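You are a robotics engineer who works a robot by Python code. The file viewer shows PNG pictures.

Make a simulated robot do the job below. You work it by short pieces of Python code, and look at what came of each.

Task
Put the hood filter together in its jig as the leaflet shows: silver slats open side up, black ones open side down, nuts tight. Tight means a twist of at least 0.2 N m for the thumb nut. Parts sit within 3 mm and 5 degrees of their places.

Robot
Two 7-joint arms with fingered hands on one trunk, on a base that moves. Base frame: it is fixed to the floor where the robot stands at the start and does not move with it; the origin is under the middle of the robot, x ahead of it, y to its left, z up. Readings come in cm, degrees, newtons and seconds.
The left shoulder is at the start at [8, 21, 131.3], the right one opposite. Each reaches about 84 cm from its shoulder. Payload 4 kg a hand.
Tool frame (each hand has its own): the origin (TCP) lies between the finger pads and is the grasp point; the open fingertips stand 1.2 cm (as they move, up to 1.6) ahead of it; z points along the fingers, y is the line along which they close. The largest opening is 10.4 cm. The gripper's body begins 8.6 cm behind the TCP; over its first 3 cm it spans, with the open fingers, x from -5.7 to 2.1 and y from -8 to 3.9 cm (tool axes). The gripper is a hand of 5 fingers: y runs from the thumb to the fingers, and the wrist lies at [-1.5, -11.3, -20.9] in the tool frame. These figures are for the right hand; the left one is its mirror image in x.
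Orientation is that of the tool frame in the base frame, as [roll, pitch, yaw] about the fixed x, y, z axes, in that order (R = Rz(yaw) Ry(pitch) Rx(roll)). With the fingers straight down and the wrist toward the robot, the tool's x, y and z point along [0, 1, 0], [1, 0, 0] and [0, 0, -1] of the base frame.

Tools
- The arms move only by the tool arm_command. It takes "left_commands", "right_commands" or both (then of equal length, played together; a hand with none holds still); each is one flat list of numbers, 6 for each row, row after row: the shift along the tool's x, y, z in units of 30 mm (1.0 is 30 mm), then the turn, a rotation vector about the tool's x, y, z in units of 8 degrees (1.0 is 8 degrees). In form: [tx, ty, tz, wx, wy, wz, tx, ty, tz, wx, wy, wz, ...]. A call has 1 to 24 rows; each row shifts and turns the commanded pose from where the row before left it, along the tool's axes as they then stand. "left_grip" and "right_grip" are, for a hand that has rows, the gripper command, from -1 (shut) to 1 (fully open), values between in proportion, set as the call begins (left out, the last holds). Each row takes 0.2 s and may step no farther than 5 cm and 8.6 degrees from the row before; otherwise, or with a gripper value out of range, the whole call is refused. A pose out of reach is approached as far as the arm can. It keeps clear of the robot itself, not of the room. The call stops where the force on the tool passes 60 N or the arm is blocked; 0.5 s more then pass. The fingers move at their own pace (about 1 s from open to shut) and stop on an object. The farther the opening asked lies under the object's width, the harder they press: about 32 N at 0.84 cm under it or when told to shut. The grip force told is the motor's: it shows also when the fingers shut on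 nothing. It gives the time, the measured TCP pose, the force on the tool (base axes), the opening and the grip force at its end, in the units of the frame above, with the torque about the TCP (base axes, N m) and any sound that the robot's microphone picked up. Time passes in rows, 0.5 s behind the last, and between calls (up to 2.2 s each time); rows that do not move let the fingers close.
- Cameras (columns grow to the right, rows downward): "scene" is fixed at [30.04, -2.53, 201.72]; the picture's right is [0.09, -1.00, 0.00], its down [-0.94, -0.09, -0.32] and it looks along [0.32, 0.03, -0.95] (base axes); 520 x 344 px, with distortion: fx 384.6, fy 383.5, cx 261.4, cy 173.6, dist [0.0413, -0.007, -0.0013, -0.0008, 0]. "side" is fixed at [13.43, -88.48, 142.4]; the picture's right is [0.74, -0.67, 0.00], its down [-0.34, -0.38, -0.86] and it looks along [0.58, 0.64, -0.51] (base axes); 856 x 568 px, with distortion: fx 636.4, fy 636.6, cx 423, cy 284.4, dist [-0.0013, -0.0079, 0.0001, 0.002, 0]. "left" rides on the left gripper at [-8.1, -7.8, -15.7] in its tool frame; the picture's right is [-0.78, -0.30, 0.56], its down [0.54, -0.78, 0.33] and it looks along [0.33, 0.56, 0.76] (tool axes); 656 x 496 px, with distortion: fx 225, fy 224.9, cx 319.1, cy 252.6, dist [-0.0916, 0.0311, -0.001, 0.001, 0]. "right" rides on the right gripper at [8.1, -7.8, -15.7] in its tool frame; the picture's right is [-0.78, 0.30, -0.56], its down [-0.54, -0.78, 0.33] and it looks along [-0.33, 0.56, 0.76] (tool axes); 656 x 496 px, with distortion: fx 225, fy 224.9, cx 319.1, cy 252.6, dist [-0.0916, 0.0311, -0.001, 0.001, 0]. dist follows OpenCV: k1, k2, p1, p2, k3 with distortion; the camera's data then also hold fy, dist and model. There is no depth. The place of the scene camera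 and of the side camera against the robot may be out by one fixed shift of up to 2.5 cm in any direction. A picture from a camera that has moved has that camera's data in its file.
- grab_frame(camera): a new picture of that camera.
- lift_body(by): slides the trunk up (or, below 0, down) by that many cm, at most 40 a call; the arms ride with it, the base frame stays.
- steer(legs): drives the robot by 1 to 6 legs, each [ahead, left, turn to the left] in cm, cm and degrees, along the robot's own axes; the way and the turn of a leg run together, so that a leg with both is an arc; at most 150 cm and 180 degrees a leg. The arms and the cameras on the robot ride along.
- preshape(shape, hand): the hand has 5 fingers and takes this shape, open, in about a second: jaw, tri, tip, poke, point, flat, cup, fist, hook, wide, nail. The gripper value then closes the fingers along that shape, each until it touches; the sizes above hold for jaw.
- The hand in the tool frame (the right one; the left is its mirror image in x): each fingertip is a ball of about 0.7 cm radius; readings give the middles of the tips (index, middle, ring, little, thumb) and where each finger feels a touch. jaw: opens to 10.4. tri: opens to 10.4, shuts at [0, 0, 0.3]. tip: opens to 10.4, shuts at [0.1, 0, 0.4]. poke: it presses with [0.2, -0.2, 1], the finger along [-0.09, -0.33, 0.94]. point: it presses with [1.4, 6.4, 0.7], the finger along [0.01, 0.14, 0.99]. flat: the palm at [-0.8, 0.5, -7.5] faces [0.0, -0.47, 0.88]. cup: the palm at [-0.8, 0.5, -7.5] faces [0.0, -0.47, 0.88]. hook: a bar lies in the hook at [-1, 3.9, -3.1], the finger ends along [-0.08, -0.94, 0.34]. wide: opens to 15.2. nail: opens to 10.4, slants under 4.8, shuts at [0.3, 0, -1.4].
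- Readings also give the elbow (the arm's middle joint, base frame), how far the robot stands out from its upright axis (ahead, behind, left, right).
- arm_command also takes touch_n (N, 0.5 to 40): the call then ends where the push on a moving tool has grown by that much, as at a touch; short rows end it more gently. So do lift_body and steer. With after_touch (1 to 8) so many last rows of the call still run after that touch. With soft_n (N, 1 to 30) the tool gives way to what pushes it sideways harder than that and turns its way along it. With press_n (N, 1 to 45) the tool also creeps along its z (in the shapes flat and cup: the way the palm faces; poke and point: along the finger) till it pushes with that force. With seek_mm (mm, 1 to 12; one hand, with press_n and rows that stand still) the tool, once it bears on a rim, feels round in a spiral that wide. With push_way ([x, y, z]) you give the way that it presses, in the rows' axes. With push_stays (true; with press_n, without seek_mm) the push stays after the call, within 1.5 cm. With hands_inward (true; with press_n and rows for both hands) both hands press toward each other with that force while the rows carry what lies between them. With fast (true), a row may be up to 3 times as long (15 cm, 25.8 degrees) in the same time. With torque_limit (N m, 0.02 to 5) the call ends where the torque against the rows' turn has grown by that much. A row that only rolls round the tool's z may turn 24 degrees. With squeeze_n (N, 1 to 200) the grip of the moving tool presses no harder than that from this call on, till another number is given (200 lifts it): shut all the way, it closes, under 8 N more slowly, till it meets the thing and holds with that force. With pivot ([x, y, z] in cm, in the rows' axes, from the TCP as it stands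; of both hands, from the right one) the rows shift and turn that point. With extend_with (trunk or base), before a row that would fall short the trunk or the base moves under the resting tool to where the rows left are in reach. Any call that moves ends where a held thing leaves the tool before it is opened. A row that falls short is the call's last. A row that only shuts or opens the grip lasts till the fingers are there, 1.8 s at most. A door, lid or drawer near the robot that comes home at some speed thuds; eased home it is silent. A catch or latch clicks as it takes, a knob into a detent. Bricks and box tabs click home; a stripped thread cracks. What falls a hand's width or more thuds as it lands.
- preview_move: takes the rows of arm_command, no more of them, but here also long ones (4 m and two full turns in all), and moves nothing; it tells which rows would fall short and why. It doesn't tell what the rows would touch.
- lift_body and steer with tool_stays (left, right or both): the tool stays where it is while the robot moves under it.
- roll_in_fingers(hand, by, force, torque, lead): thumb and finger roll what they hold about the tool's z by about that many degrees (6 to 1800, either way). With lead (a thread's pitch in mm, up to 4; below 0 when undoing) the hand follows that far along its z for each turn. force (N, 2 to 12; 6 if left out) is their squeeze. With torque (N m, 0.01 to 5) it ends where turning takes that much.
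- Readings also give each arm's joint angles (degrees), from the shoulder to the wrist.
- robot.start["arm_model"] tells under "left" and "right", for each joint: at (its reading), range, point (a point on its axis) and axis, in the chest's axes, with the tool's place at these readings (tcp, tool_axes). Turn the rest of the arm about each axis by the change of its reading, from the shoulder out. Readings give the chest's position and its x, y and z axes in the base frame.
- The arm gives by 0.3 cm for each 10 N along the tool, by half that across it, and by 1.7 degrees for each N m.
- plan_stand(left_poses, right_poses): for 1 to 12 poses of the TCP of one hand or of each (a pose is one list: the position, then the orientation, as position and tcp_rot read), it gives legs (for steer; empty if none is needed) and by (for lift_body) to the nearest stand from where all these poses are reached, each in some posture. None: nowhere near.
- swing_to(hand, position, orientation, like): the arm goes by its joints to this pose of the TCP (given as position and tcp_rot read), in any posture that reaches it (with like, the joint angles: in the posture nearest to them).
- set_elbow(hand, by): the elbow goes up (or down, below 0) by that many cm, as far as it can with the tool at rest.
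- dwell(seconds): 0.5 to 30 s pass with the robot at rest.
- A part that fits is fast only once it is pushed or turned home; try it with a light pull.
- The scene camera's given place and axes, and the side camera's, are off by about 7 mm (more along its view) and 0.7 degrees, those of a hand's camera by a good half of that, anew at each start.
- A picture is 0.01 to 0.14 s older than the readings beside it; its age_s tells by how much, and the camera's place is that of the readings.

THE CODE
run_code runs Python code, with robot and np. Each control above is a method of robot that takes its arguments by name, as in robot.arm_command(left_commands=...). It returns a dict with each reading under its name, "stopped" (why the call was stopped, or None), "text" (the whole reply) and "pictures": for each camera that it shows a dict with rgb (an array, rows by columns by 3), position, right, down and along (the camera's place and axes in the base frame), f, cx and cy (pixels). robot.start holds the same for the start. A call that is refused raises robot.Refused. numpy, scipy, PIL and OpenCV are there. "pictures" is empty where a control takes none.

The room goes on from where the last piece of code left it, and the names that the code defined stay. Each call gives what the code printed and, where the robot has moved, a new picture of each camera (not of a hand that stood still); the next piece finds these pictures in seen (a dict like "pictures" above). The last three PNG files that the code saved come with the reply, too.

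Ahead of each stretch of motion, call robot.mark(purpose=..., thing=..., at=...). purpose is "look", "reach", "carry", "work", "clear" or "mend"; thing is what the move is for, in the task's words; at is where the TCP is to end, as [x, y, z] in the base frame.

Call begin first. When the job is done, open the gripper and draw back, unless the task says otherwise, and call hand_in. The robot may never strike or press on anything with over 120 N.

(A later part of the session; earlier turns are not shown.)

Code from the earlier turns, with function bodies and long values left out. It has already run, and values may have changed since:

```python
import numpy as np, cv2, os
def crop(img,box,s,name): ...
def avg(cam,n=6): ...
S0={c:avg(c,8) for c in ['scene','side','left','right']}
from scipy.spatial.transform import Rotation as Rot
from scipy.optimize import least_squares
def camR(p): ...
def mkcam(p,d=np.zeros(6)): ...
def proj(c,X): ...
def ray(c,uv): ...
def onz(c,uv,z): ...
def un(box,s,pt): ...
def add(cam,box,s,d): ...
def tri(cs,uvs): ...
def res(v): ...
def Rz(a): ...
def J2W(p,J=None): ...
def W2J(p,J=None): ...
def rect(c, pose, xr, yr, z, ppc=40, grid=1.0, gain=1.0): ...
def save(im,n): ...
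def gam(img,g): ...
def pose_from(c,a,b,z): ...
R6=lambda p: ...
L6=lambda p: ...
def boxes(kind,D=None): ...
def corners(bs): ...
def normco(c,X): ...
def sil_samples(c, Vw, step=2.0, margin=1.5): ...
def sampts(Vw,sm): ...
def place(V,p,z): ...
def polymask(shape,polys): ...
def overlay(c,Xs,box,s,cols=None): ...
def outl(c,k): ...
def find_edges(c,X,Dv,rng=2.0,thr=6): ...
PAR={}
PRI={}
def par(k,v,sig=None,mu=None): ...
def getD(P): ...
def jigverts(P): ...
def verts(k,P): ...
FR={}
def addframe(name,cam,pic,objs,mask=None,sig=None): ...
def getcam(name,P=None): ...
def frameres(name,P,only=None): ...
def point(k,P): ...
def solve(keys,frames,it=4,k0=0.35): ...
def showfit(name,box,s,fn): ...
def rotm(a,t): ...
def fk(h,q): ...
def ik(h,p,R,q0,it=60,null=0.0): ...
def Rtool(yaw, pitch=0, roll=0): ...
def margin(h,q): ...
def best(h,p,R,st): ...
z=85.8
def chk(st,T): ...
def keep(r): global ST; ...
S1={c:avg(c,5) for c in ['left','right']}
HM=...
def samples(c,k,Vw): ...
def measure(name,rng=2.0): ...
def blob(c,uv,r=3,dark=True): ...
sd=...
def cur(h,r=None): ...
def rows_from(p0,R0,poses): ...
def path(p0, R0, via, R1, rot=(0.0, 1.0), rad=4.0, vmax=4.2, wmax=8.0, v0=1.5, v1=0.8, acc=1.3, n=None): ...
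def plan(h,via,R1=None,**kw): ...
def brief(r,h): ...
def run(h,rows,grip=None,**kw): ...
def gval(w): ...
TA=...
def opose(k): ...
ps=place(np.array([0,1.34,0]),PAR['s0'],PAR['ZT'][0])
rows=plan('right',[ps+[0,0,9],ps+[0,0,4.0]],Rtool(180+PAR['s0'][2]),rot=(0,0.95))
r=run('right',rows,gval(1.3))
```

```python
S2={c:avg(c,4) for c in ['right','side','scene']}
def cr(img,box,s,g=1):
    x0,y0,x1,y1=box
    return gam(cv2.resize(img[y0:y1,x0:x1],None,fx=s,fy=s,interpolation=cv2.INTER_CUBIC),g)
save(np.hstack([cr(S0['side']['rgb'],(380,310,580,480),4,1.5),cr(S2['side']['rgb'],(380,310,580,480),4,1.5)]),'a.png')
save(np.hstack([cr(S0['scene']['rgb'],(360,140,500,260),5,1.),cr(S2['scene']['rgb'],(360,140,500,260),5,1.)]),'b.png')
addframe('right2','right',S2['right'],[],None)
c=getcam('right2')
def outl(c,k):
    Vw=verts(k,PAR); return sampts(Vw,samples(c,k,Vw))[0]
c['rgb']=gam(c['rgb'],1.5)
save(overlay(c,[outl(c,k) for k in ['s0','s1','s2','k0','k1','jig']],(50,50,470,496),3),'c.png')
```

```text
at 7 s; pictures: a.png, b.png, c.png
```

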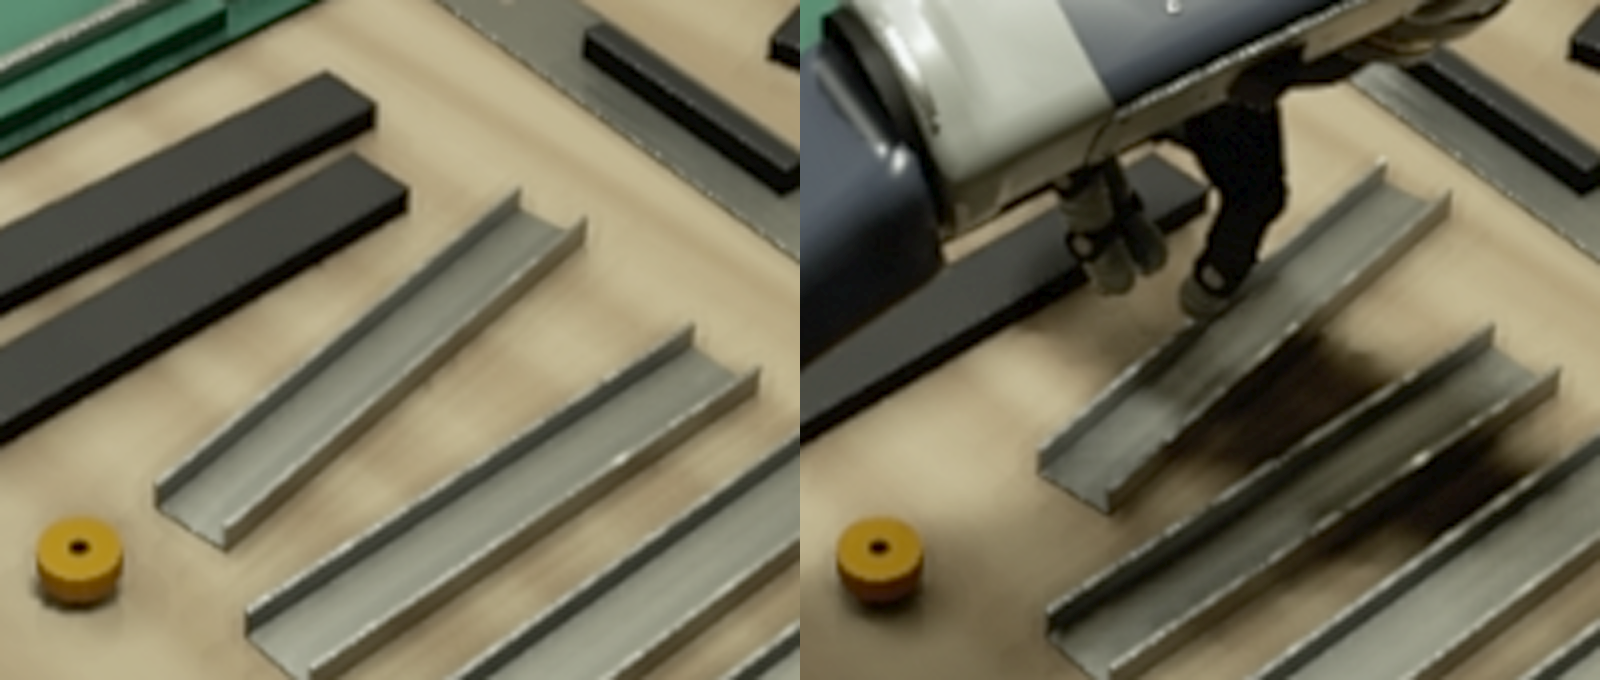

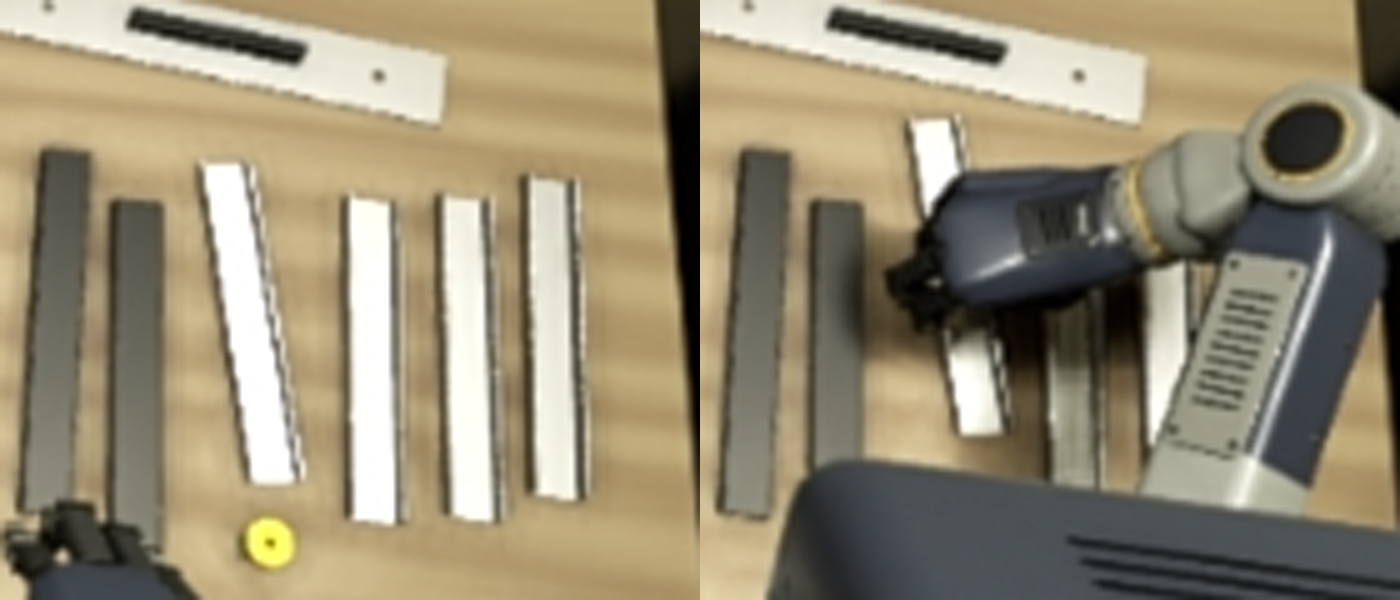

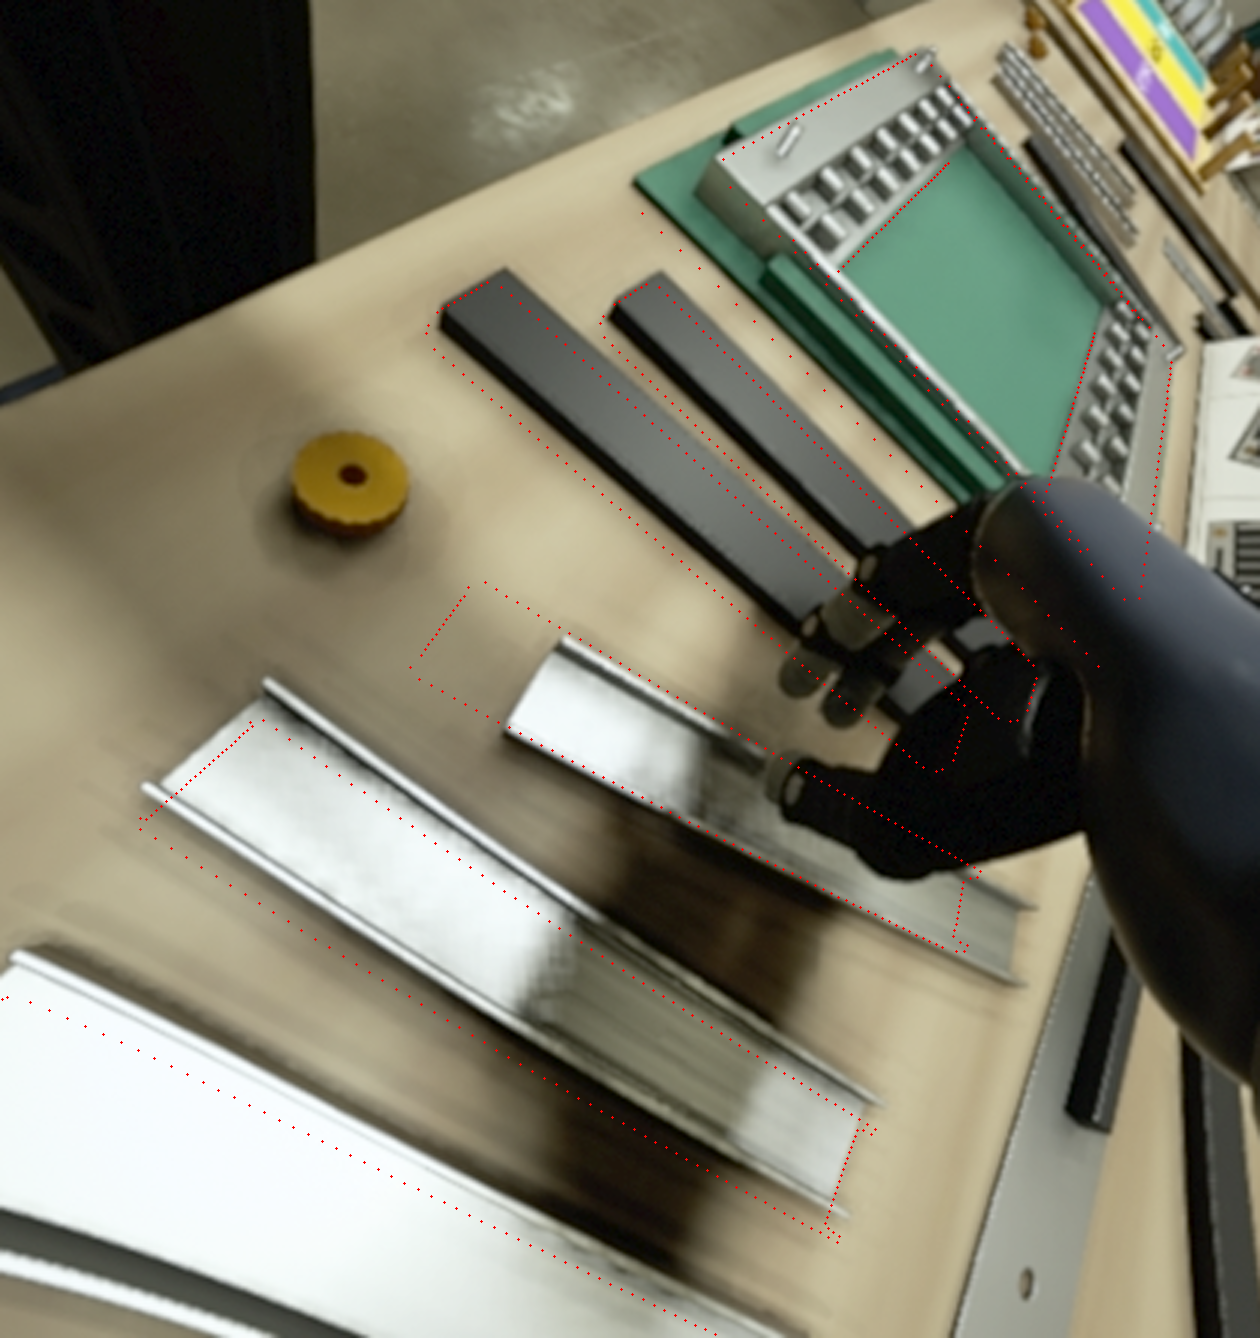

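```python
# the slat's earlier pose is kept as its own object for the earlier frames
def rename(old,new):
    PAR[new]=PAR[old].copy(); PRI[new]=(PAR[old].copy(),np.array([2,2,5.]))
    for F in FR.values():
        F['objs']=[new if k==old else k for k in F['objs']]
        if old in F['meas']: F['meas'][new]=F['meas'].pop(old)
rename('s0','s0a')
def opt(k,loc): return place(np.array(loc,float),PAR[k],PAR['ZT'][0])
D=getD(PAR);W2=D['W']/2;H=D['H']
c0=getcam('right2');U=lambda p:un((50,50),3,p)
cor=[(opt('s1',(-10,W2,H)),U((268,680))),(opt('s1',(-10,-W2,H)),U((145,786))),(opt('s1',(10,W2,H)),U((886,1104))),(opt('s1',(10,-W2,H)),U((848,1216))),(opt('k1',(-11.57,W2,H)),U((505,267))),(opt('k0',(-11.57,W2,H)),U((662,270))),(PAR['Pn0'],U((352,474))),(opt('jig',(-16.52,-16.52,.15)),U((633,182))),(opt('s2',(-10,W2,H)),U((14,954)))]
s_=least_squares(lambda d:np.concatenate([proj(mkcam(S2['right'],PAR['right']+d),X)-u for X,u in cor]),np.zeros(6));print(s_.x,s_.fun)
PAR['e_right2']=s_.x.copy()
HM['right']=polymask((496,656),[[(303,265),(335,225),(400,203),(656,295),(656,496),(470,496),(408,335),(350,350),(300,320)]])
FR['right2'].update(objs=['s1','s2','k0','k1','jig','bR'],mask=HM['right'],pts={'Pn0':blob(S2['right'],U((352,474)),7)})
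measure('right2',2.0)
solve(['e_right2'],['right2'],0+1) if False else None
PRI['e_right2']=(np.zeros(6),np.array([.04]*3+[.08]*3))
for it,rng in enumerate((2.5,1.8,1.2)):
    if it:
        for f in FR: measure(f,rng)
    sd=solve(list(PAR),list(FR),5)
for k in PAR: print(k,PAR[k],sd[k])
for f in FR: r=frameres(f,PAR);print(f,len(r),np.median(abs(r)))
showfit('right2',(50,50,470,496),3,'c.png')
```

```text
[-0.06  0.7  -0.24  0.18 -0.23 -0.06] [-0.14  0.44  0.67 -0.8  -0.52  1.22 -0.14  0.45 -0.86 -0.85 -1.16 -0.66  0.69 -0.85 -0.27  0.61  0.54  0.47]
scene [-0.05  0.35  0.68 -0.04 -0.09  0.63] [0.43 0.44 0.41 0.16 0.11 0.1 ]
side [-0.13 -0.61 -0.2  -0.07  0.12  0.47] [0.43 0.42 0.42 0.03 0.09 0.05]
left [-0.07 -0.22 -0.39  0.26  0.09 -0.22] [0.15 0.13 0.16 0.1  0.11 0.11]
right [-0.51  0.16  0.1  -0.04 -0.04 -0.18] [0.11 0.08 0.14 0.08 0.07 0.09]
shift [-0.57  1.06 -0.58] [0.44 0.42 0.44]
ZT [84.89] [0.18]
dim [20.11 23.06  2.79  1.18  0.12 29.37  4.88  0.18] [0.04 0.05 0.01 0.01 0.01 0.08 0.03 0.02]
s0 [ 62.42 -44.26   6.19] [2. 2. 5.]
s1 [ 60.29 -51.06  -2.88] [0.06 0.06 0.11]
s2 [ 60.88 -56.78  -2.58] [0.07 0.07 0.11]
s3 [ 62.68 -61.96  -3.64] [0.08 0.08 0.13]
s4 [ 99.07 -45.32  89.68] [0.11 0.1  0.22]
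s5 [62.68 23.03 -1.36] [0.1  0.1  0.14]
s6 [61.36 30.49  7.16] [0.11 0.11 0.14]
k0 [ 60.41 -31.89  -3.76] [0.05 0.05 0.13]
k1 [ 57.36 -36.73  -1.84] [0.05 0.05 0.13]
k2 [ 90.18 -52.46 101.81] [0.09 0.1  0.19]
k3 [ 69.51  14.31 -17.24] [0.09 0.09 0.12]
k4 [79.04 42.67 -1.96] [0.14 0.13 0.22]
k5 [94.64 22.98 -0.13] [0.14 0.11 0.18]
bR [ 80.45 -42.15  81.06] [0.07 0.07 0.13]
bL [92.14 32.68 -1.82] [0.14 0.12 0.17]
jig [62.18 -9.62 -1.65] [0.06 0.06 0.1 ]
jd [16.45  0.3  14.53 14.65  2.71 14.05  8.02  0.92 11.85] [0.03 0.05 0.03 0.03 0.02 0.03 0.02 0.03 0.3 ]
e_left0 [ 0.01 -0.   -0.   -0.01 -0.01 -0.04] [0.04 0.04 0.04 0.07 0.07 0.07]
e_right0 [ 0.   -0.   -0.01  0.08  0.01 -0.01] [0.04 0.04 0.04 0.06 0.06 0.06]
PleafL [84.57 19.5  85.49] [0.13 0.12 0.2 ]
PleafR [ 82.99 -22.6   85.35] [0.14 0.11 0.21]
PleafTL [ 99.45  18.86 111.61] [0.18 0.16 0.2 ]
PleafTR [ 97.76 -23.29 111.68] [0.16 0.12 0.19]
Pn0 [ 48.27 -44.03  86.35] [0.06 0.07 0.19]
Pn1 [53.8  39.11 86.39] [0.12 0.13 0.21]
Pn2 [51.35 45.39 86.73] [0.15 0.15 0.22]
Pn3 [99.94 43.45 86.23] [0.22 0.18 0.24]
PsNLt [49.25  1.33 89.3 ] [0.14 0.13 0.24]
PsFLt [75.91  0.6  89.23] [0.17 0.14 0.24]
PpFL [79.12  6.48 85.28] [0.12 0.1  0.21]
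e_left1 [-0.03 -0.01 -0.03  0.06  0.03  0.04] [0.07 0.06 0.06 0.08 0.08 0.07]
e_right1 [ 0.01 -0.03 -0.03 -0.01  0.06 -0.05] [0.06 0.06 0.04 0.07 0.07 0.06]
e_right2 [-0.02  0.02  0.02 -0.08 -0.05  0.02] [0.04 0.04 0.04 0.06 0.06 0.06]
s0a [ 62.11 -43.72   6.49] [0.06 0.06 0.14]
scene0 1294 0.21593551207755796
side0 1830 0.1103720512567416
left0 573 0.15695250902759064
right0 556 0.15840185692484327
left1 683 0.13182537246066361
right1 1071 0.20967789868134235
right2 717 0.18510134413258994
at 7 s; pictures: c.png
```

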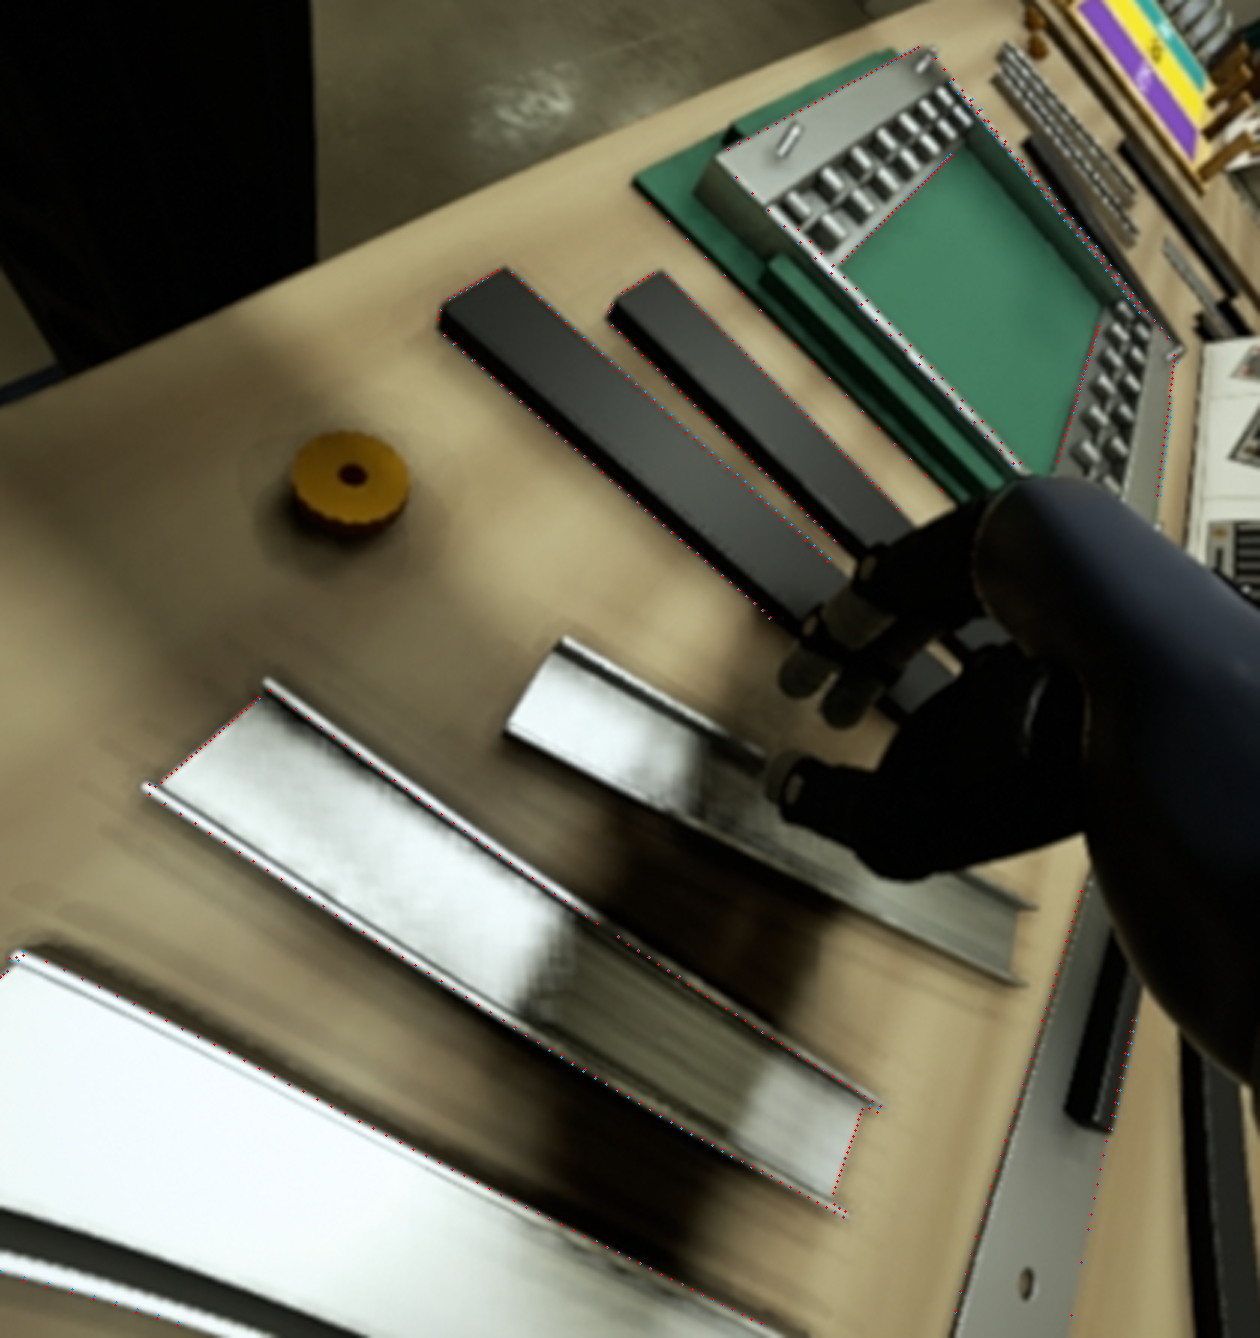

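```python
c=getcam('right2');ZT=PAR['ZT'][0]
A=onz(c,U((566,638)),ZT+H);B=onz(c,U((1036,906)),ZT+H);A2=onz(c,U((505,725)),ZT+H);B2=onz(c,U((1025,986)),ZT+H);print(A,B,A2,B2)
m=(A+B+A2+B2)/4;d=B+B2-A-A2
par('s0',[m[0],m[1],np.degrees(np.arctan2(d[1],d[0]))],[2,2,5]);print(PAR['s0'])
FR['right2']['objs'].append('s0')
addframe('side2','side',S2['side'],['s0'],polymask((568,856),[[(440,330),(510,320),(505,375),(485,392),(445,388)]]))
for rng in (2,1.2):
    measure('right2',rng);measure('side2',rng);solve(['s0'],['right2','side2'])
print(PAR['s0'])
def ballpts(c,X,r=0.7):
    d=X-c['t'];d/=np.linalg.norm(d);a=np.cross(d,[0,0,1.]);a/=np.linalg.norm(a);b=np.cross(d,a)
    return np.array([X+r*(np.cos(t)*a+np.sin(t)*b) for t in np.linspace(0,6.28,40)])
def tipsW(h,r=None):
    r=ST if r is None else r
    p,R=cur(h,r); return np.array(r[h+'_fingertips'])@R.T+p
c=getcam('right2');c['rgb']=gam(c['rgb'],2.2)
save(overlay(c,[ballpts(c,X) for X in tipsW('right')[[0,1,4]]]+[outl(c,'s0')],(210,210,420,390),7),'a.png')
c=getcam('side2');c['rgb']=gam(c['rgb'],2.2)
save(overlay(c,[ballpts(c,X) for X in tipsW('right')[[0,1,4]]]+[outl(c,'s0')],(425,325,555,445),10),'b.png')
```

```text
[ 55.01 -43.96  86.07] [ 74.62 -41.7   86.07] [ 55.15 -46.85  86.07] [ 74.92 -44.59  86.07]
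[ 64.92 -44.28   6.53]
[ 65.07 -44.35   6.68]
at 7 s; pictures: a.png, b.png
```

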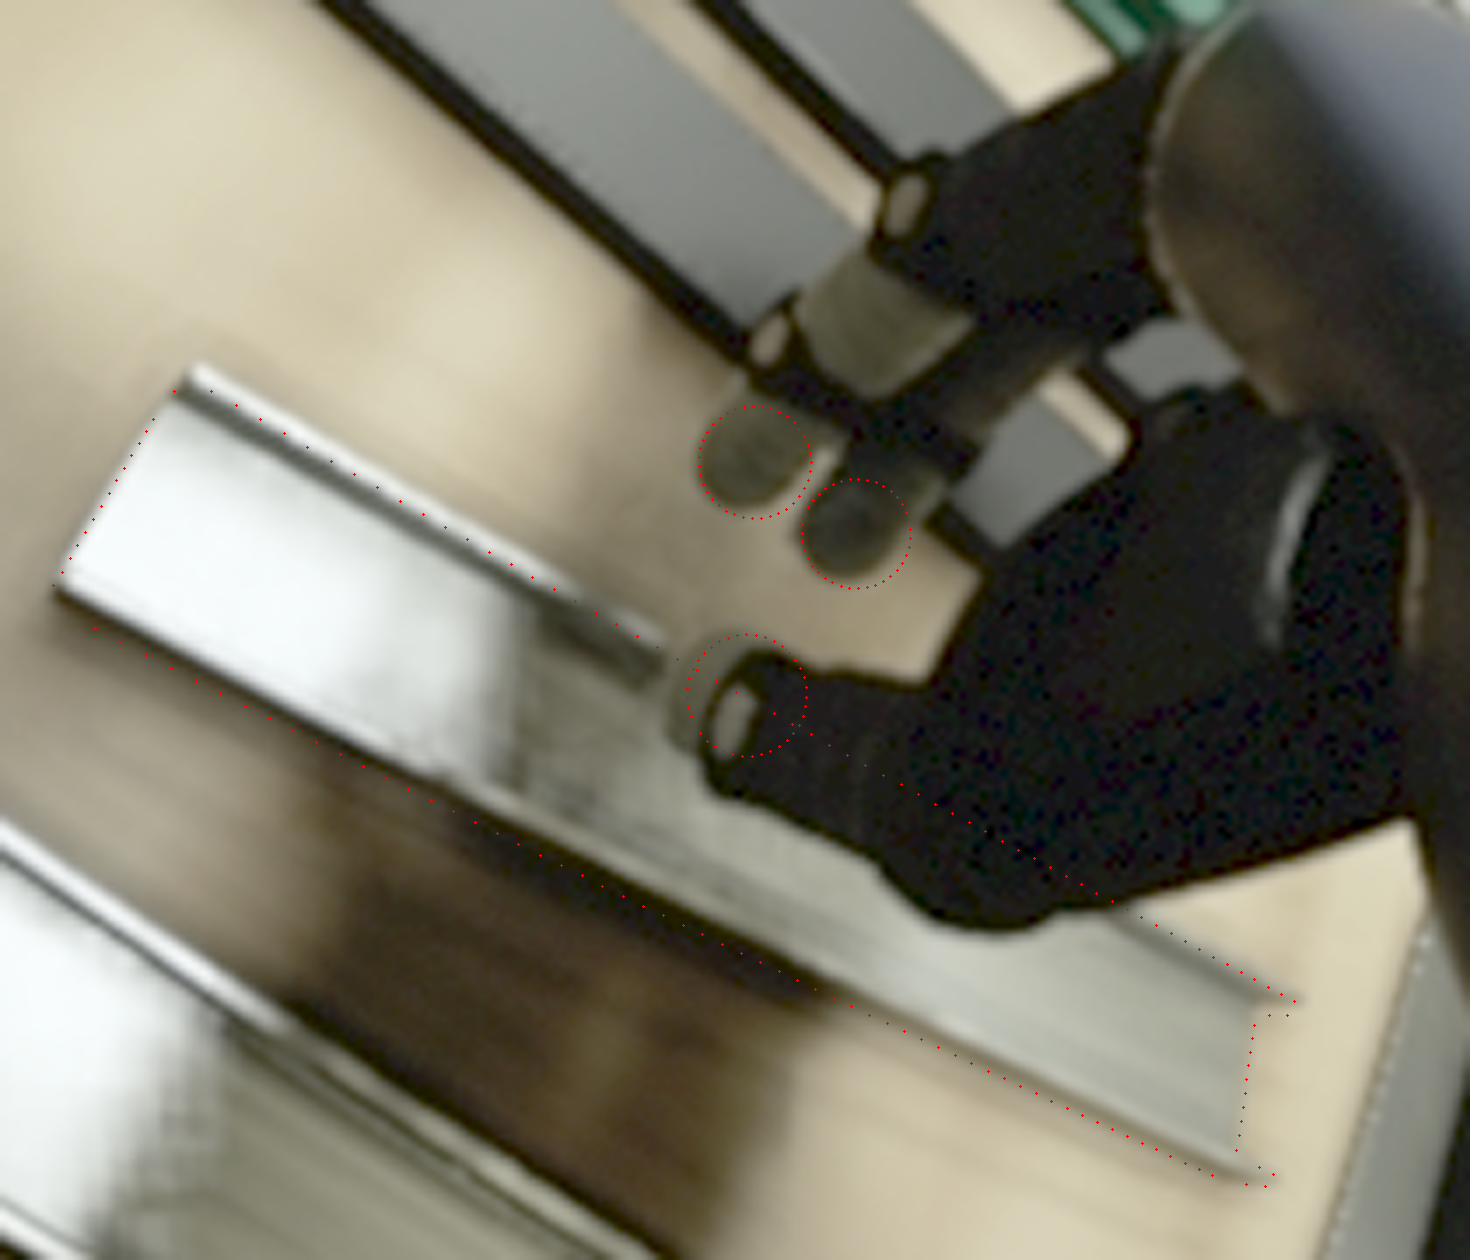

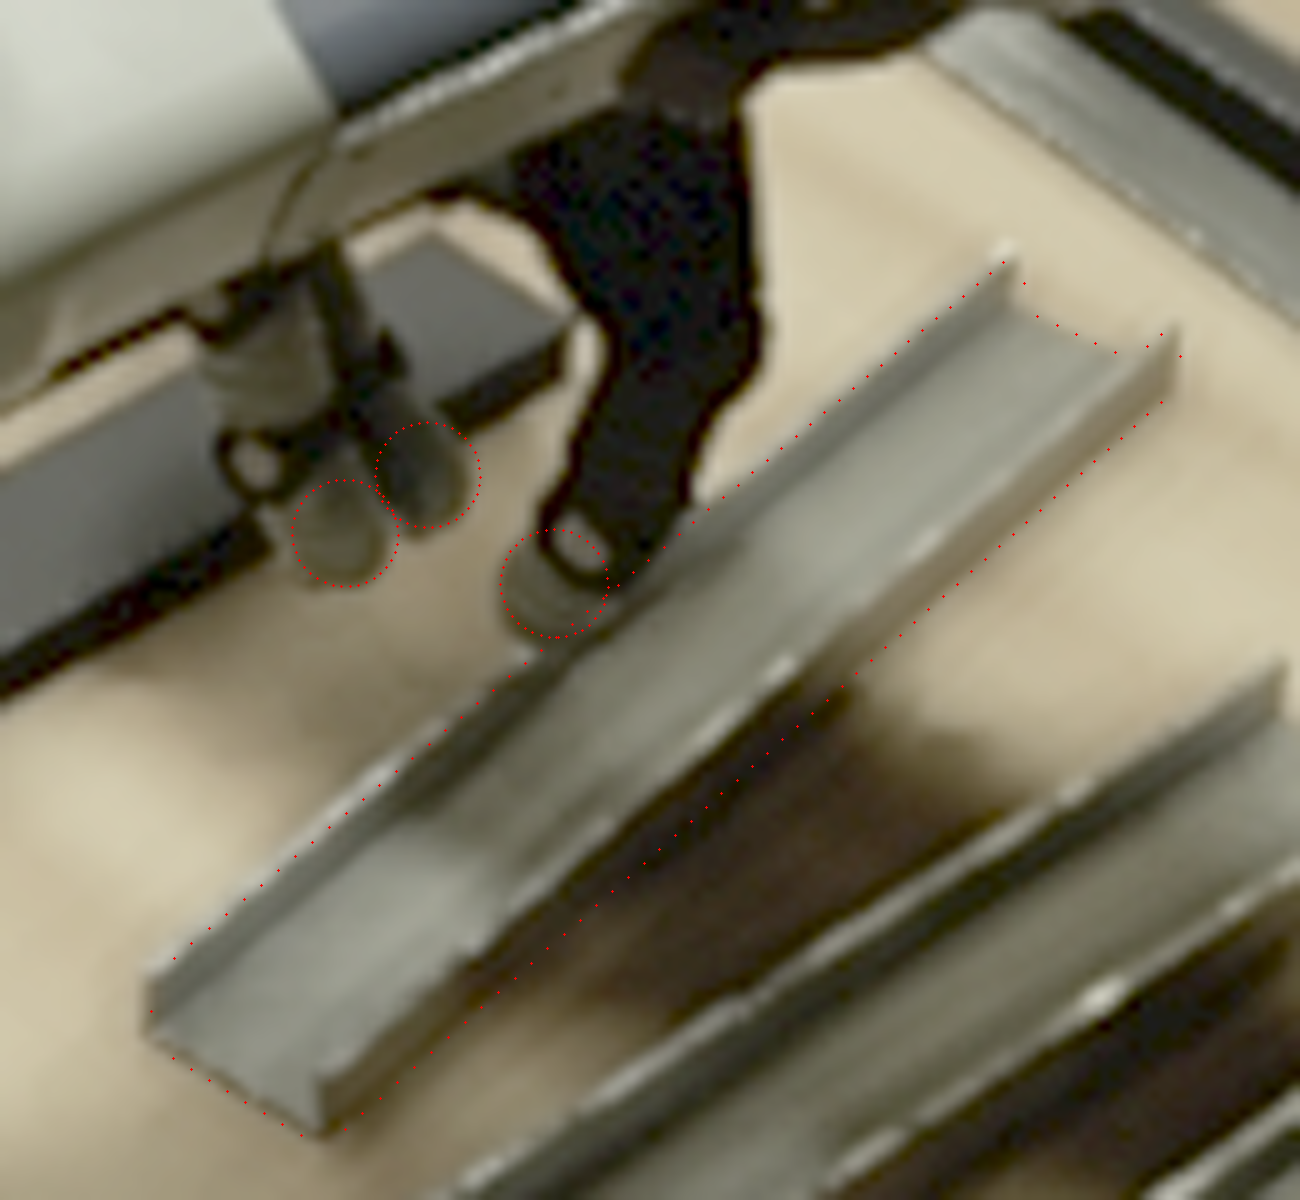

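```python
PAR['s0']=np.array([65.02,-44.2,6.55])
ZT=PAR['ZT'][0]
ps=place(np.array([0,1.32,0]),PAR['s0'],ZT)
robot.mark(purpose='reach',thing='silver slat',at=[float(x) for x in ps+[0,0,1.3]])
r=keep(robot.set_elbow(hand='right',by=7)); brief(r,'right')
p0,R0=cur('right');Rg=Rtool(180+PAR['s0'][2])
poses=path(p0,R0,[ps+[0,0,3.3],ps+[0,0,1.8]],Rg,rad=1.0,vmax=1.2,v1=0.5)
poses+=[(ps+[0,0,1.8-0.08*i],Rg) for i in range(1,12)]
r=run('right',rows_from(p0,R0,poses),touch_n=1.5)
```

```text
t 9.8 right [ 61.99 -42.9   88.74] [-179.9, 0.1, -173.7] F [-0.4, -0.6, 0.3] T [0.01, -0.02, -0.01] w 1.29 gf 0.1 stop: None
  tips [[0.92, 1.38, 0.36], [-0.8, 1.32, 0.38], [-2.49, -0.73, -5.52], [-3.58, -0.88, -6.28], [0.02, -1.39, 0.28]] q [79.3, 40.6, -93.4, 91.9, 77.2, -84.3, -83.8] elbow [35.66, -62.86, 108.64] chest [26.21, -22.37, 131.39]
t 13.5 right [ 64.93 -42.95  86.36] [-179.8, -0.2, -173.2] F [-1.3, 0.8, 1.3] T [-0.01, 0.03, -0.03] w 1.34 gf 0.0 stop: stopped in row 12 (right hand): the force on the tool changed by as much as was asked; the commanded pose now lies on the row's line, as far along as the tool got
  tips [[0.92, 1.38, 0.36], [-0.8, 1.32, 0.38], [-2.49, -0.73, -5.52], [-3.58, -0.88, -6.28], [0.0, -1.62, 0.28]] q [70.5, 41.6, -89.7, 82.4, 78.9, -81.1, -87.2] elbow [39.03, -62.65, 108.97] chest [26.36, -22.24, 131.17]
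   ["right joints allow a turn about the tool's z of: [200.0, -130.0]", "stopped in row 12 (right hand): the force on the tool changed by as much as was asked; the commanded pose now lies on the row's line, as far along as the tool got", 'right_touch: [-, -, -, -, [0.38, -1.81, 1.19]]']
at 13 s; pictures: scene, right, side
```

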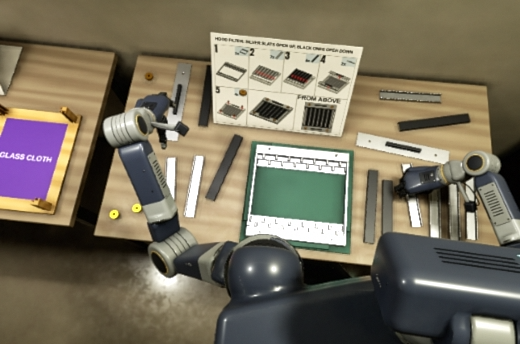

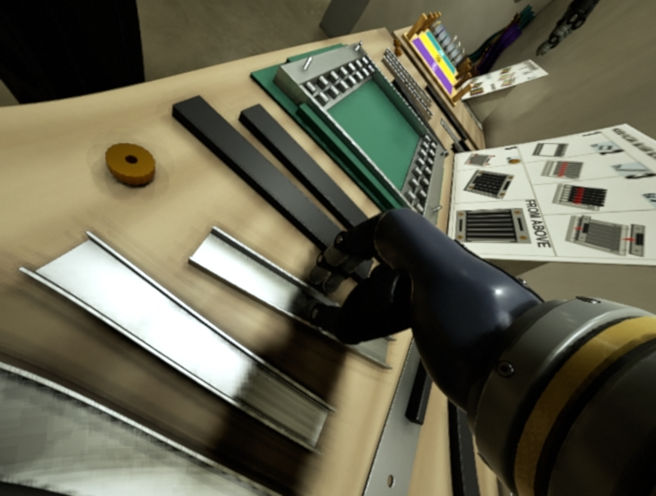

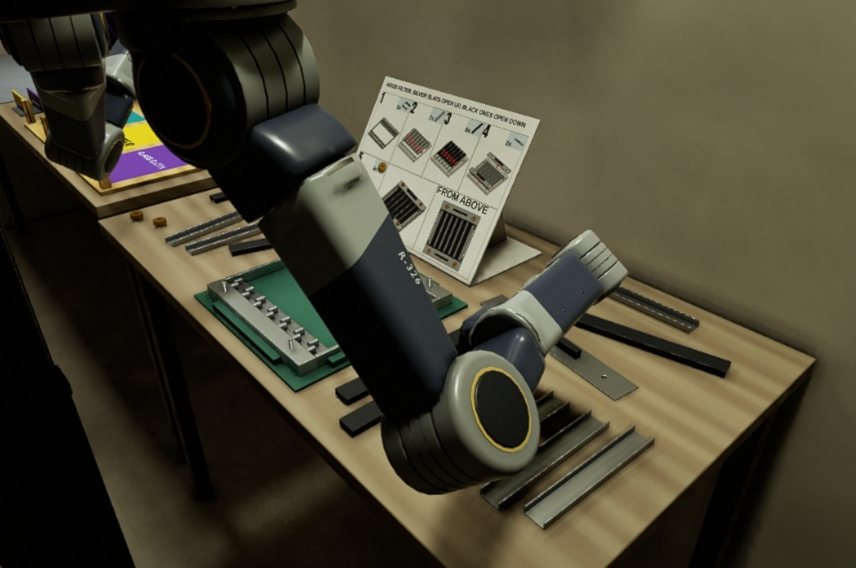

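```python
def handframe(h,name,objs=(),n=3):
    p=avg(h,n); addframe(name,h,p,list(objs),HM[h]); FR[name]['tcp']=cur(h); FR[name]['tips']=np.array(ST[h+'_fingertips']); return getcam(name)
c=handframe('right','right3',['s1','k0','k1','jig','bR'])
c['rgb']=gam(c['rgb'],2.2)
save(overlay(c,[ballpts(c,X) for X in tipsW('right')[[0,1,4]]]+[outl(c,'s0')],(180,210,400,380),7),'a.png')
measure('right3',2);print(np.median(abs(frameres('right3',PAR))))
showfit('right3',(0,20,470,496),3,'c.png')
```

```text
0.6855130016032944
at 13 s; pictures: a.png, c.png
```

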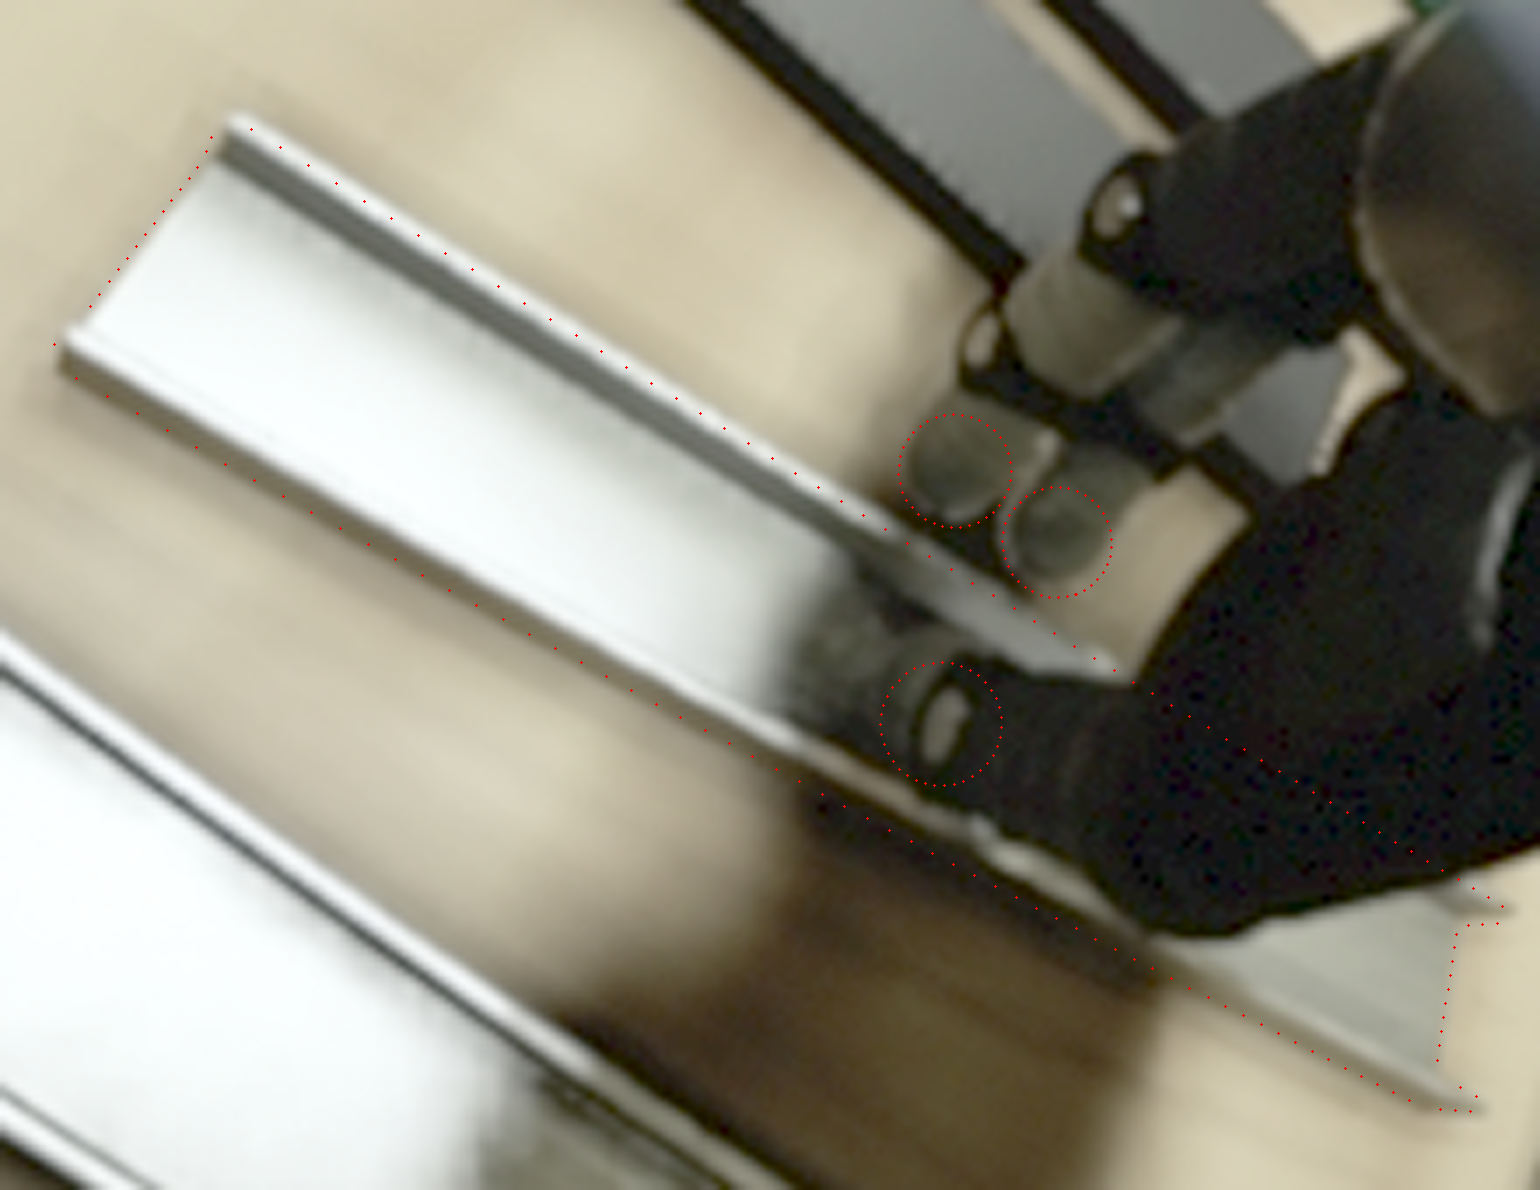

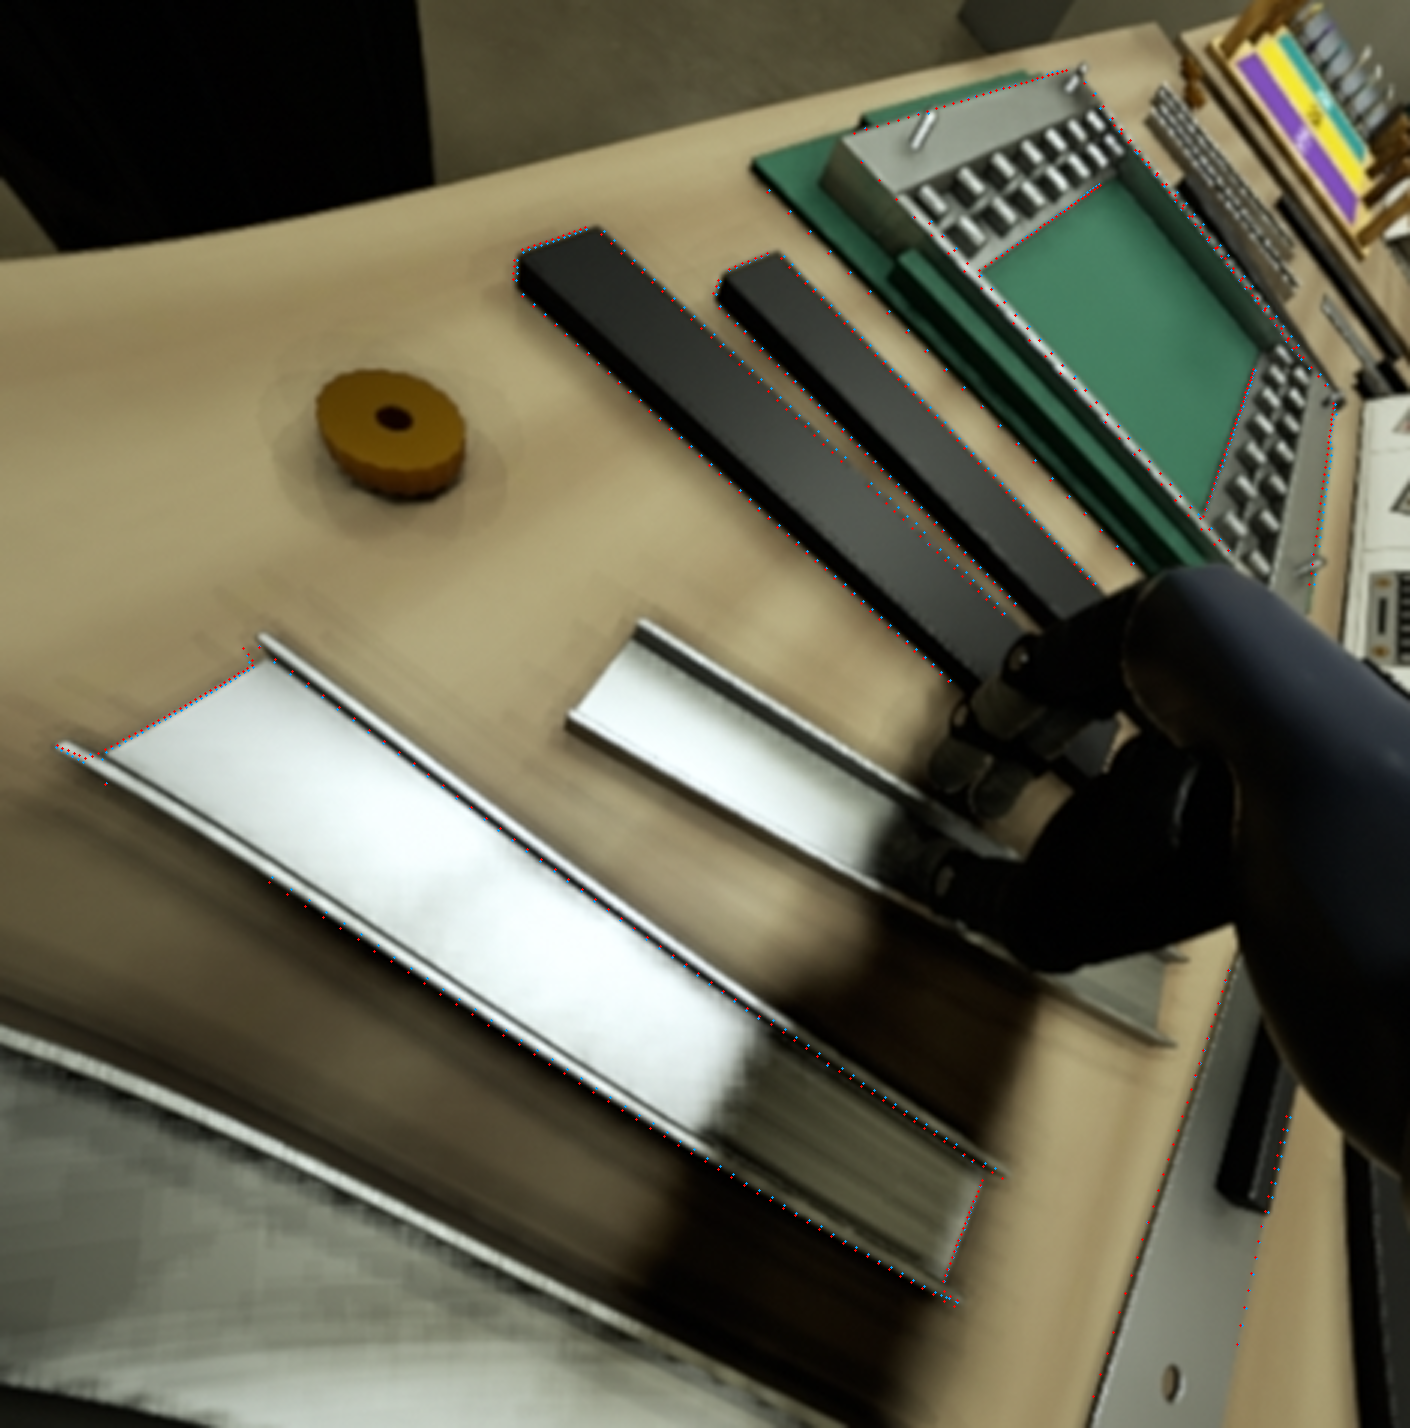

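```python
r=run('right',[0,0,-0.04/3,0,0,0]+[0]*12,-1,squeeze_n=14)
c=handframe('right','right4',[],2);c['rgb']=gam(c['rgb'],2.2)
save(overlay(c,[ballpts(c,X) for X in tipsW('right')[[0,1,4]]]+[outl(c,'s0')],(180,210,400,380),7),'a.png')
```

```text
t 15.0 right [ 64.94 -42.95  86.34] [-179.9, -0.1, -173.2] F [0.2, 0.4, 0.7] T [-0.01, 0.0, 0.01] w 0.0 gf 14.5 stop: None
  tips [[0.83, 0.52, 0.38], [-0.82, 0.6, 0.4], [-2.56, -0.79, -6.03], [-3.59, -0.78, -6.71], [-0.03, -0.7, 0.3]] q [70.5, 41.6, -89.7, 82.3, 78.9, -81.1, -87.3] elbow [39.03, -62.65, 108.97] chest [26.36, -22.24, 131.17]
   ["right joints allow a turn about the tool's z of: [200.0, -130.0]", 'right_mean force: [-0.15, 0.04, 0.95]', 'right_touch: [[0.82, 0.02, 0.43], [-0.83, 0.04, 0.47], -, -, [0.08, -0.3, 0.33]]']
at 15 s; pictures: scene, right, side, a.png
```

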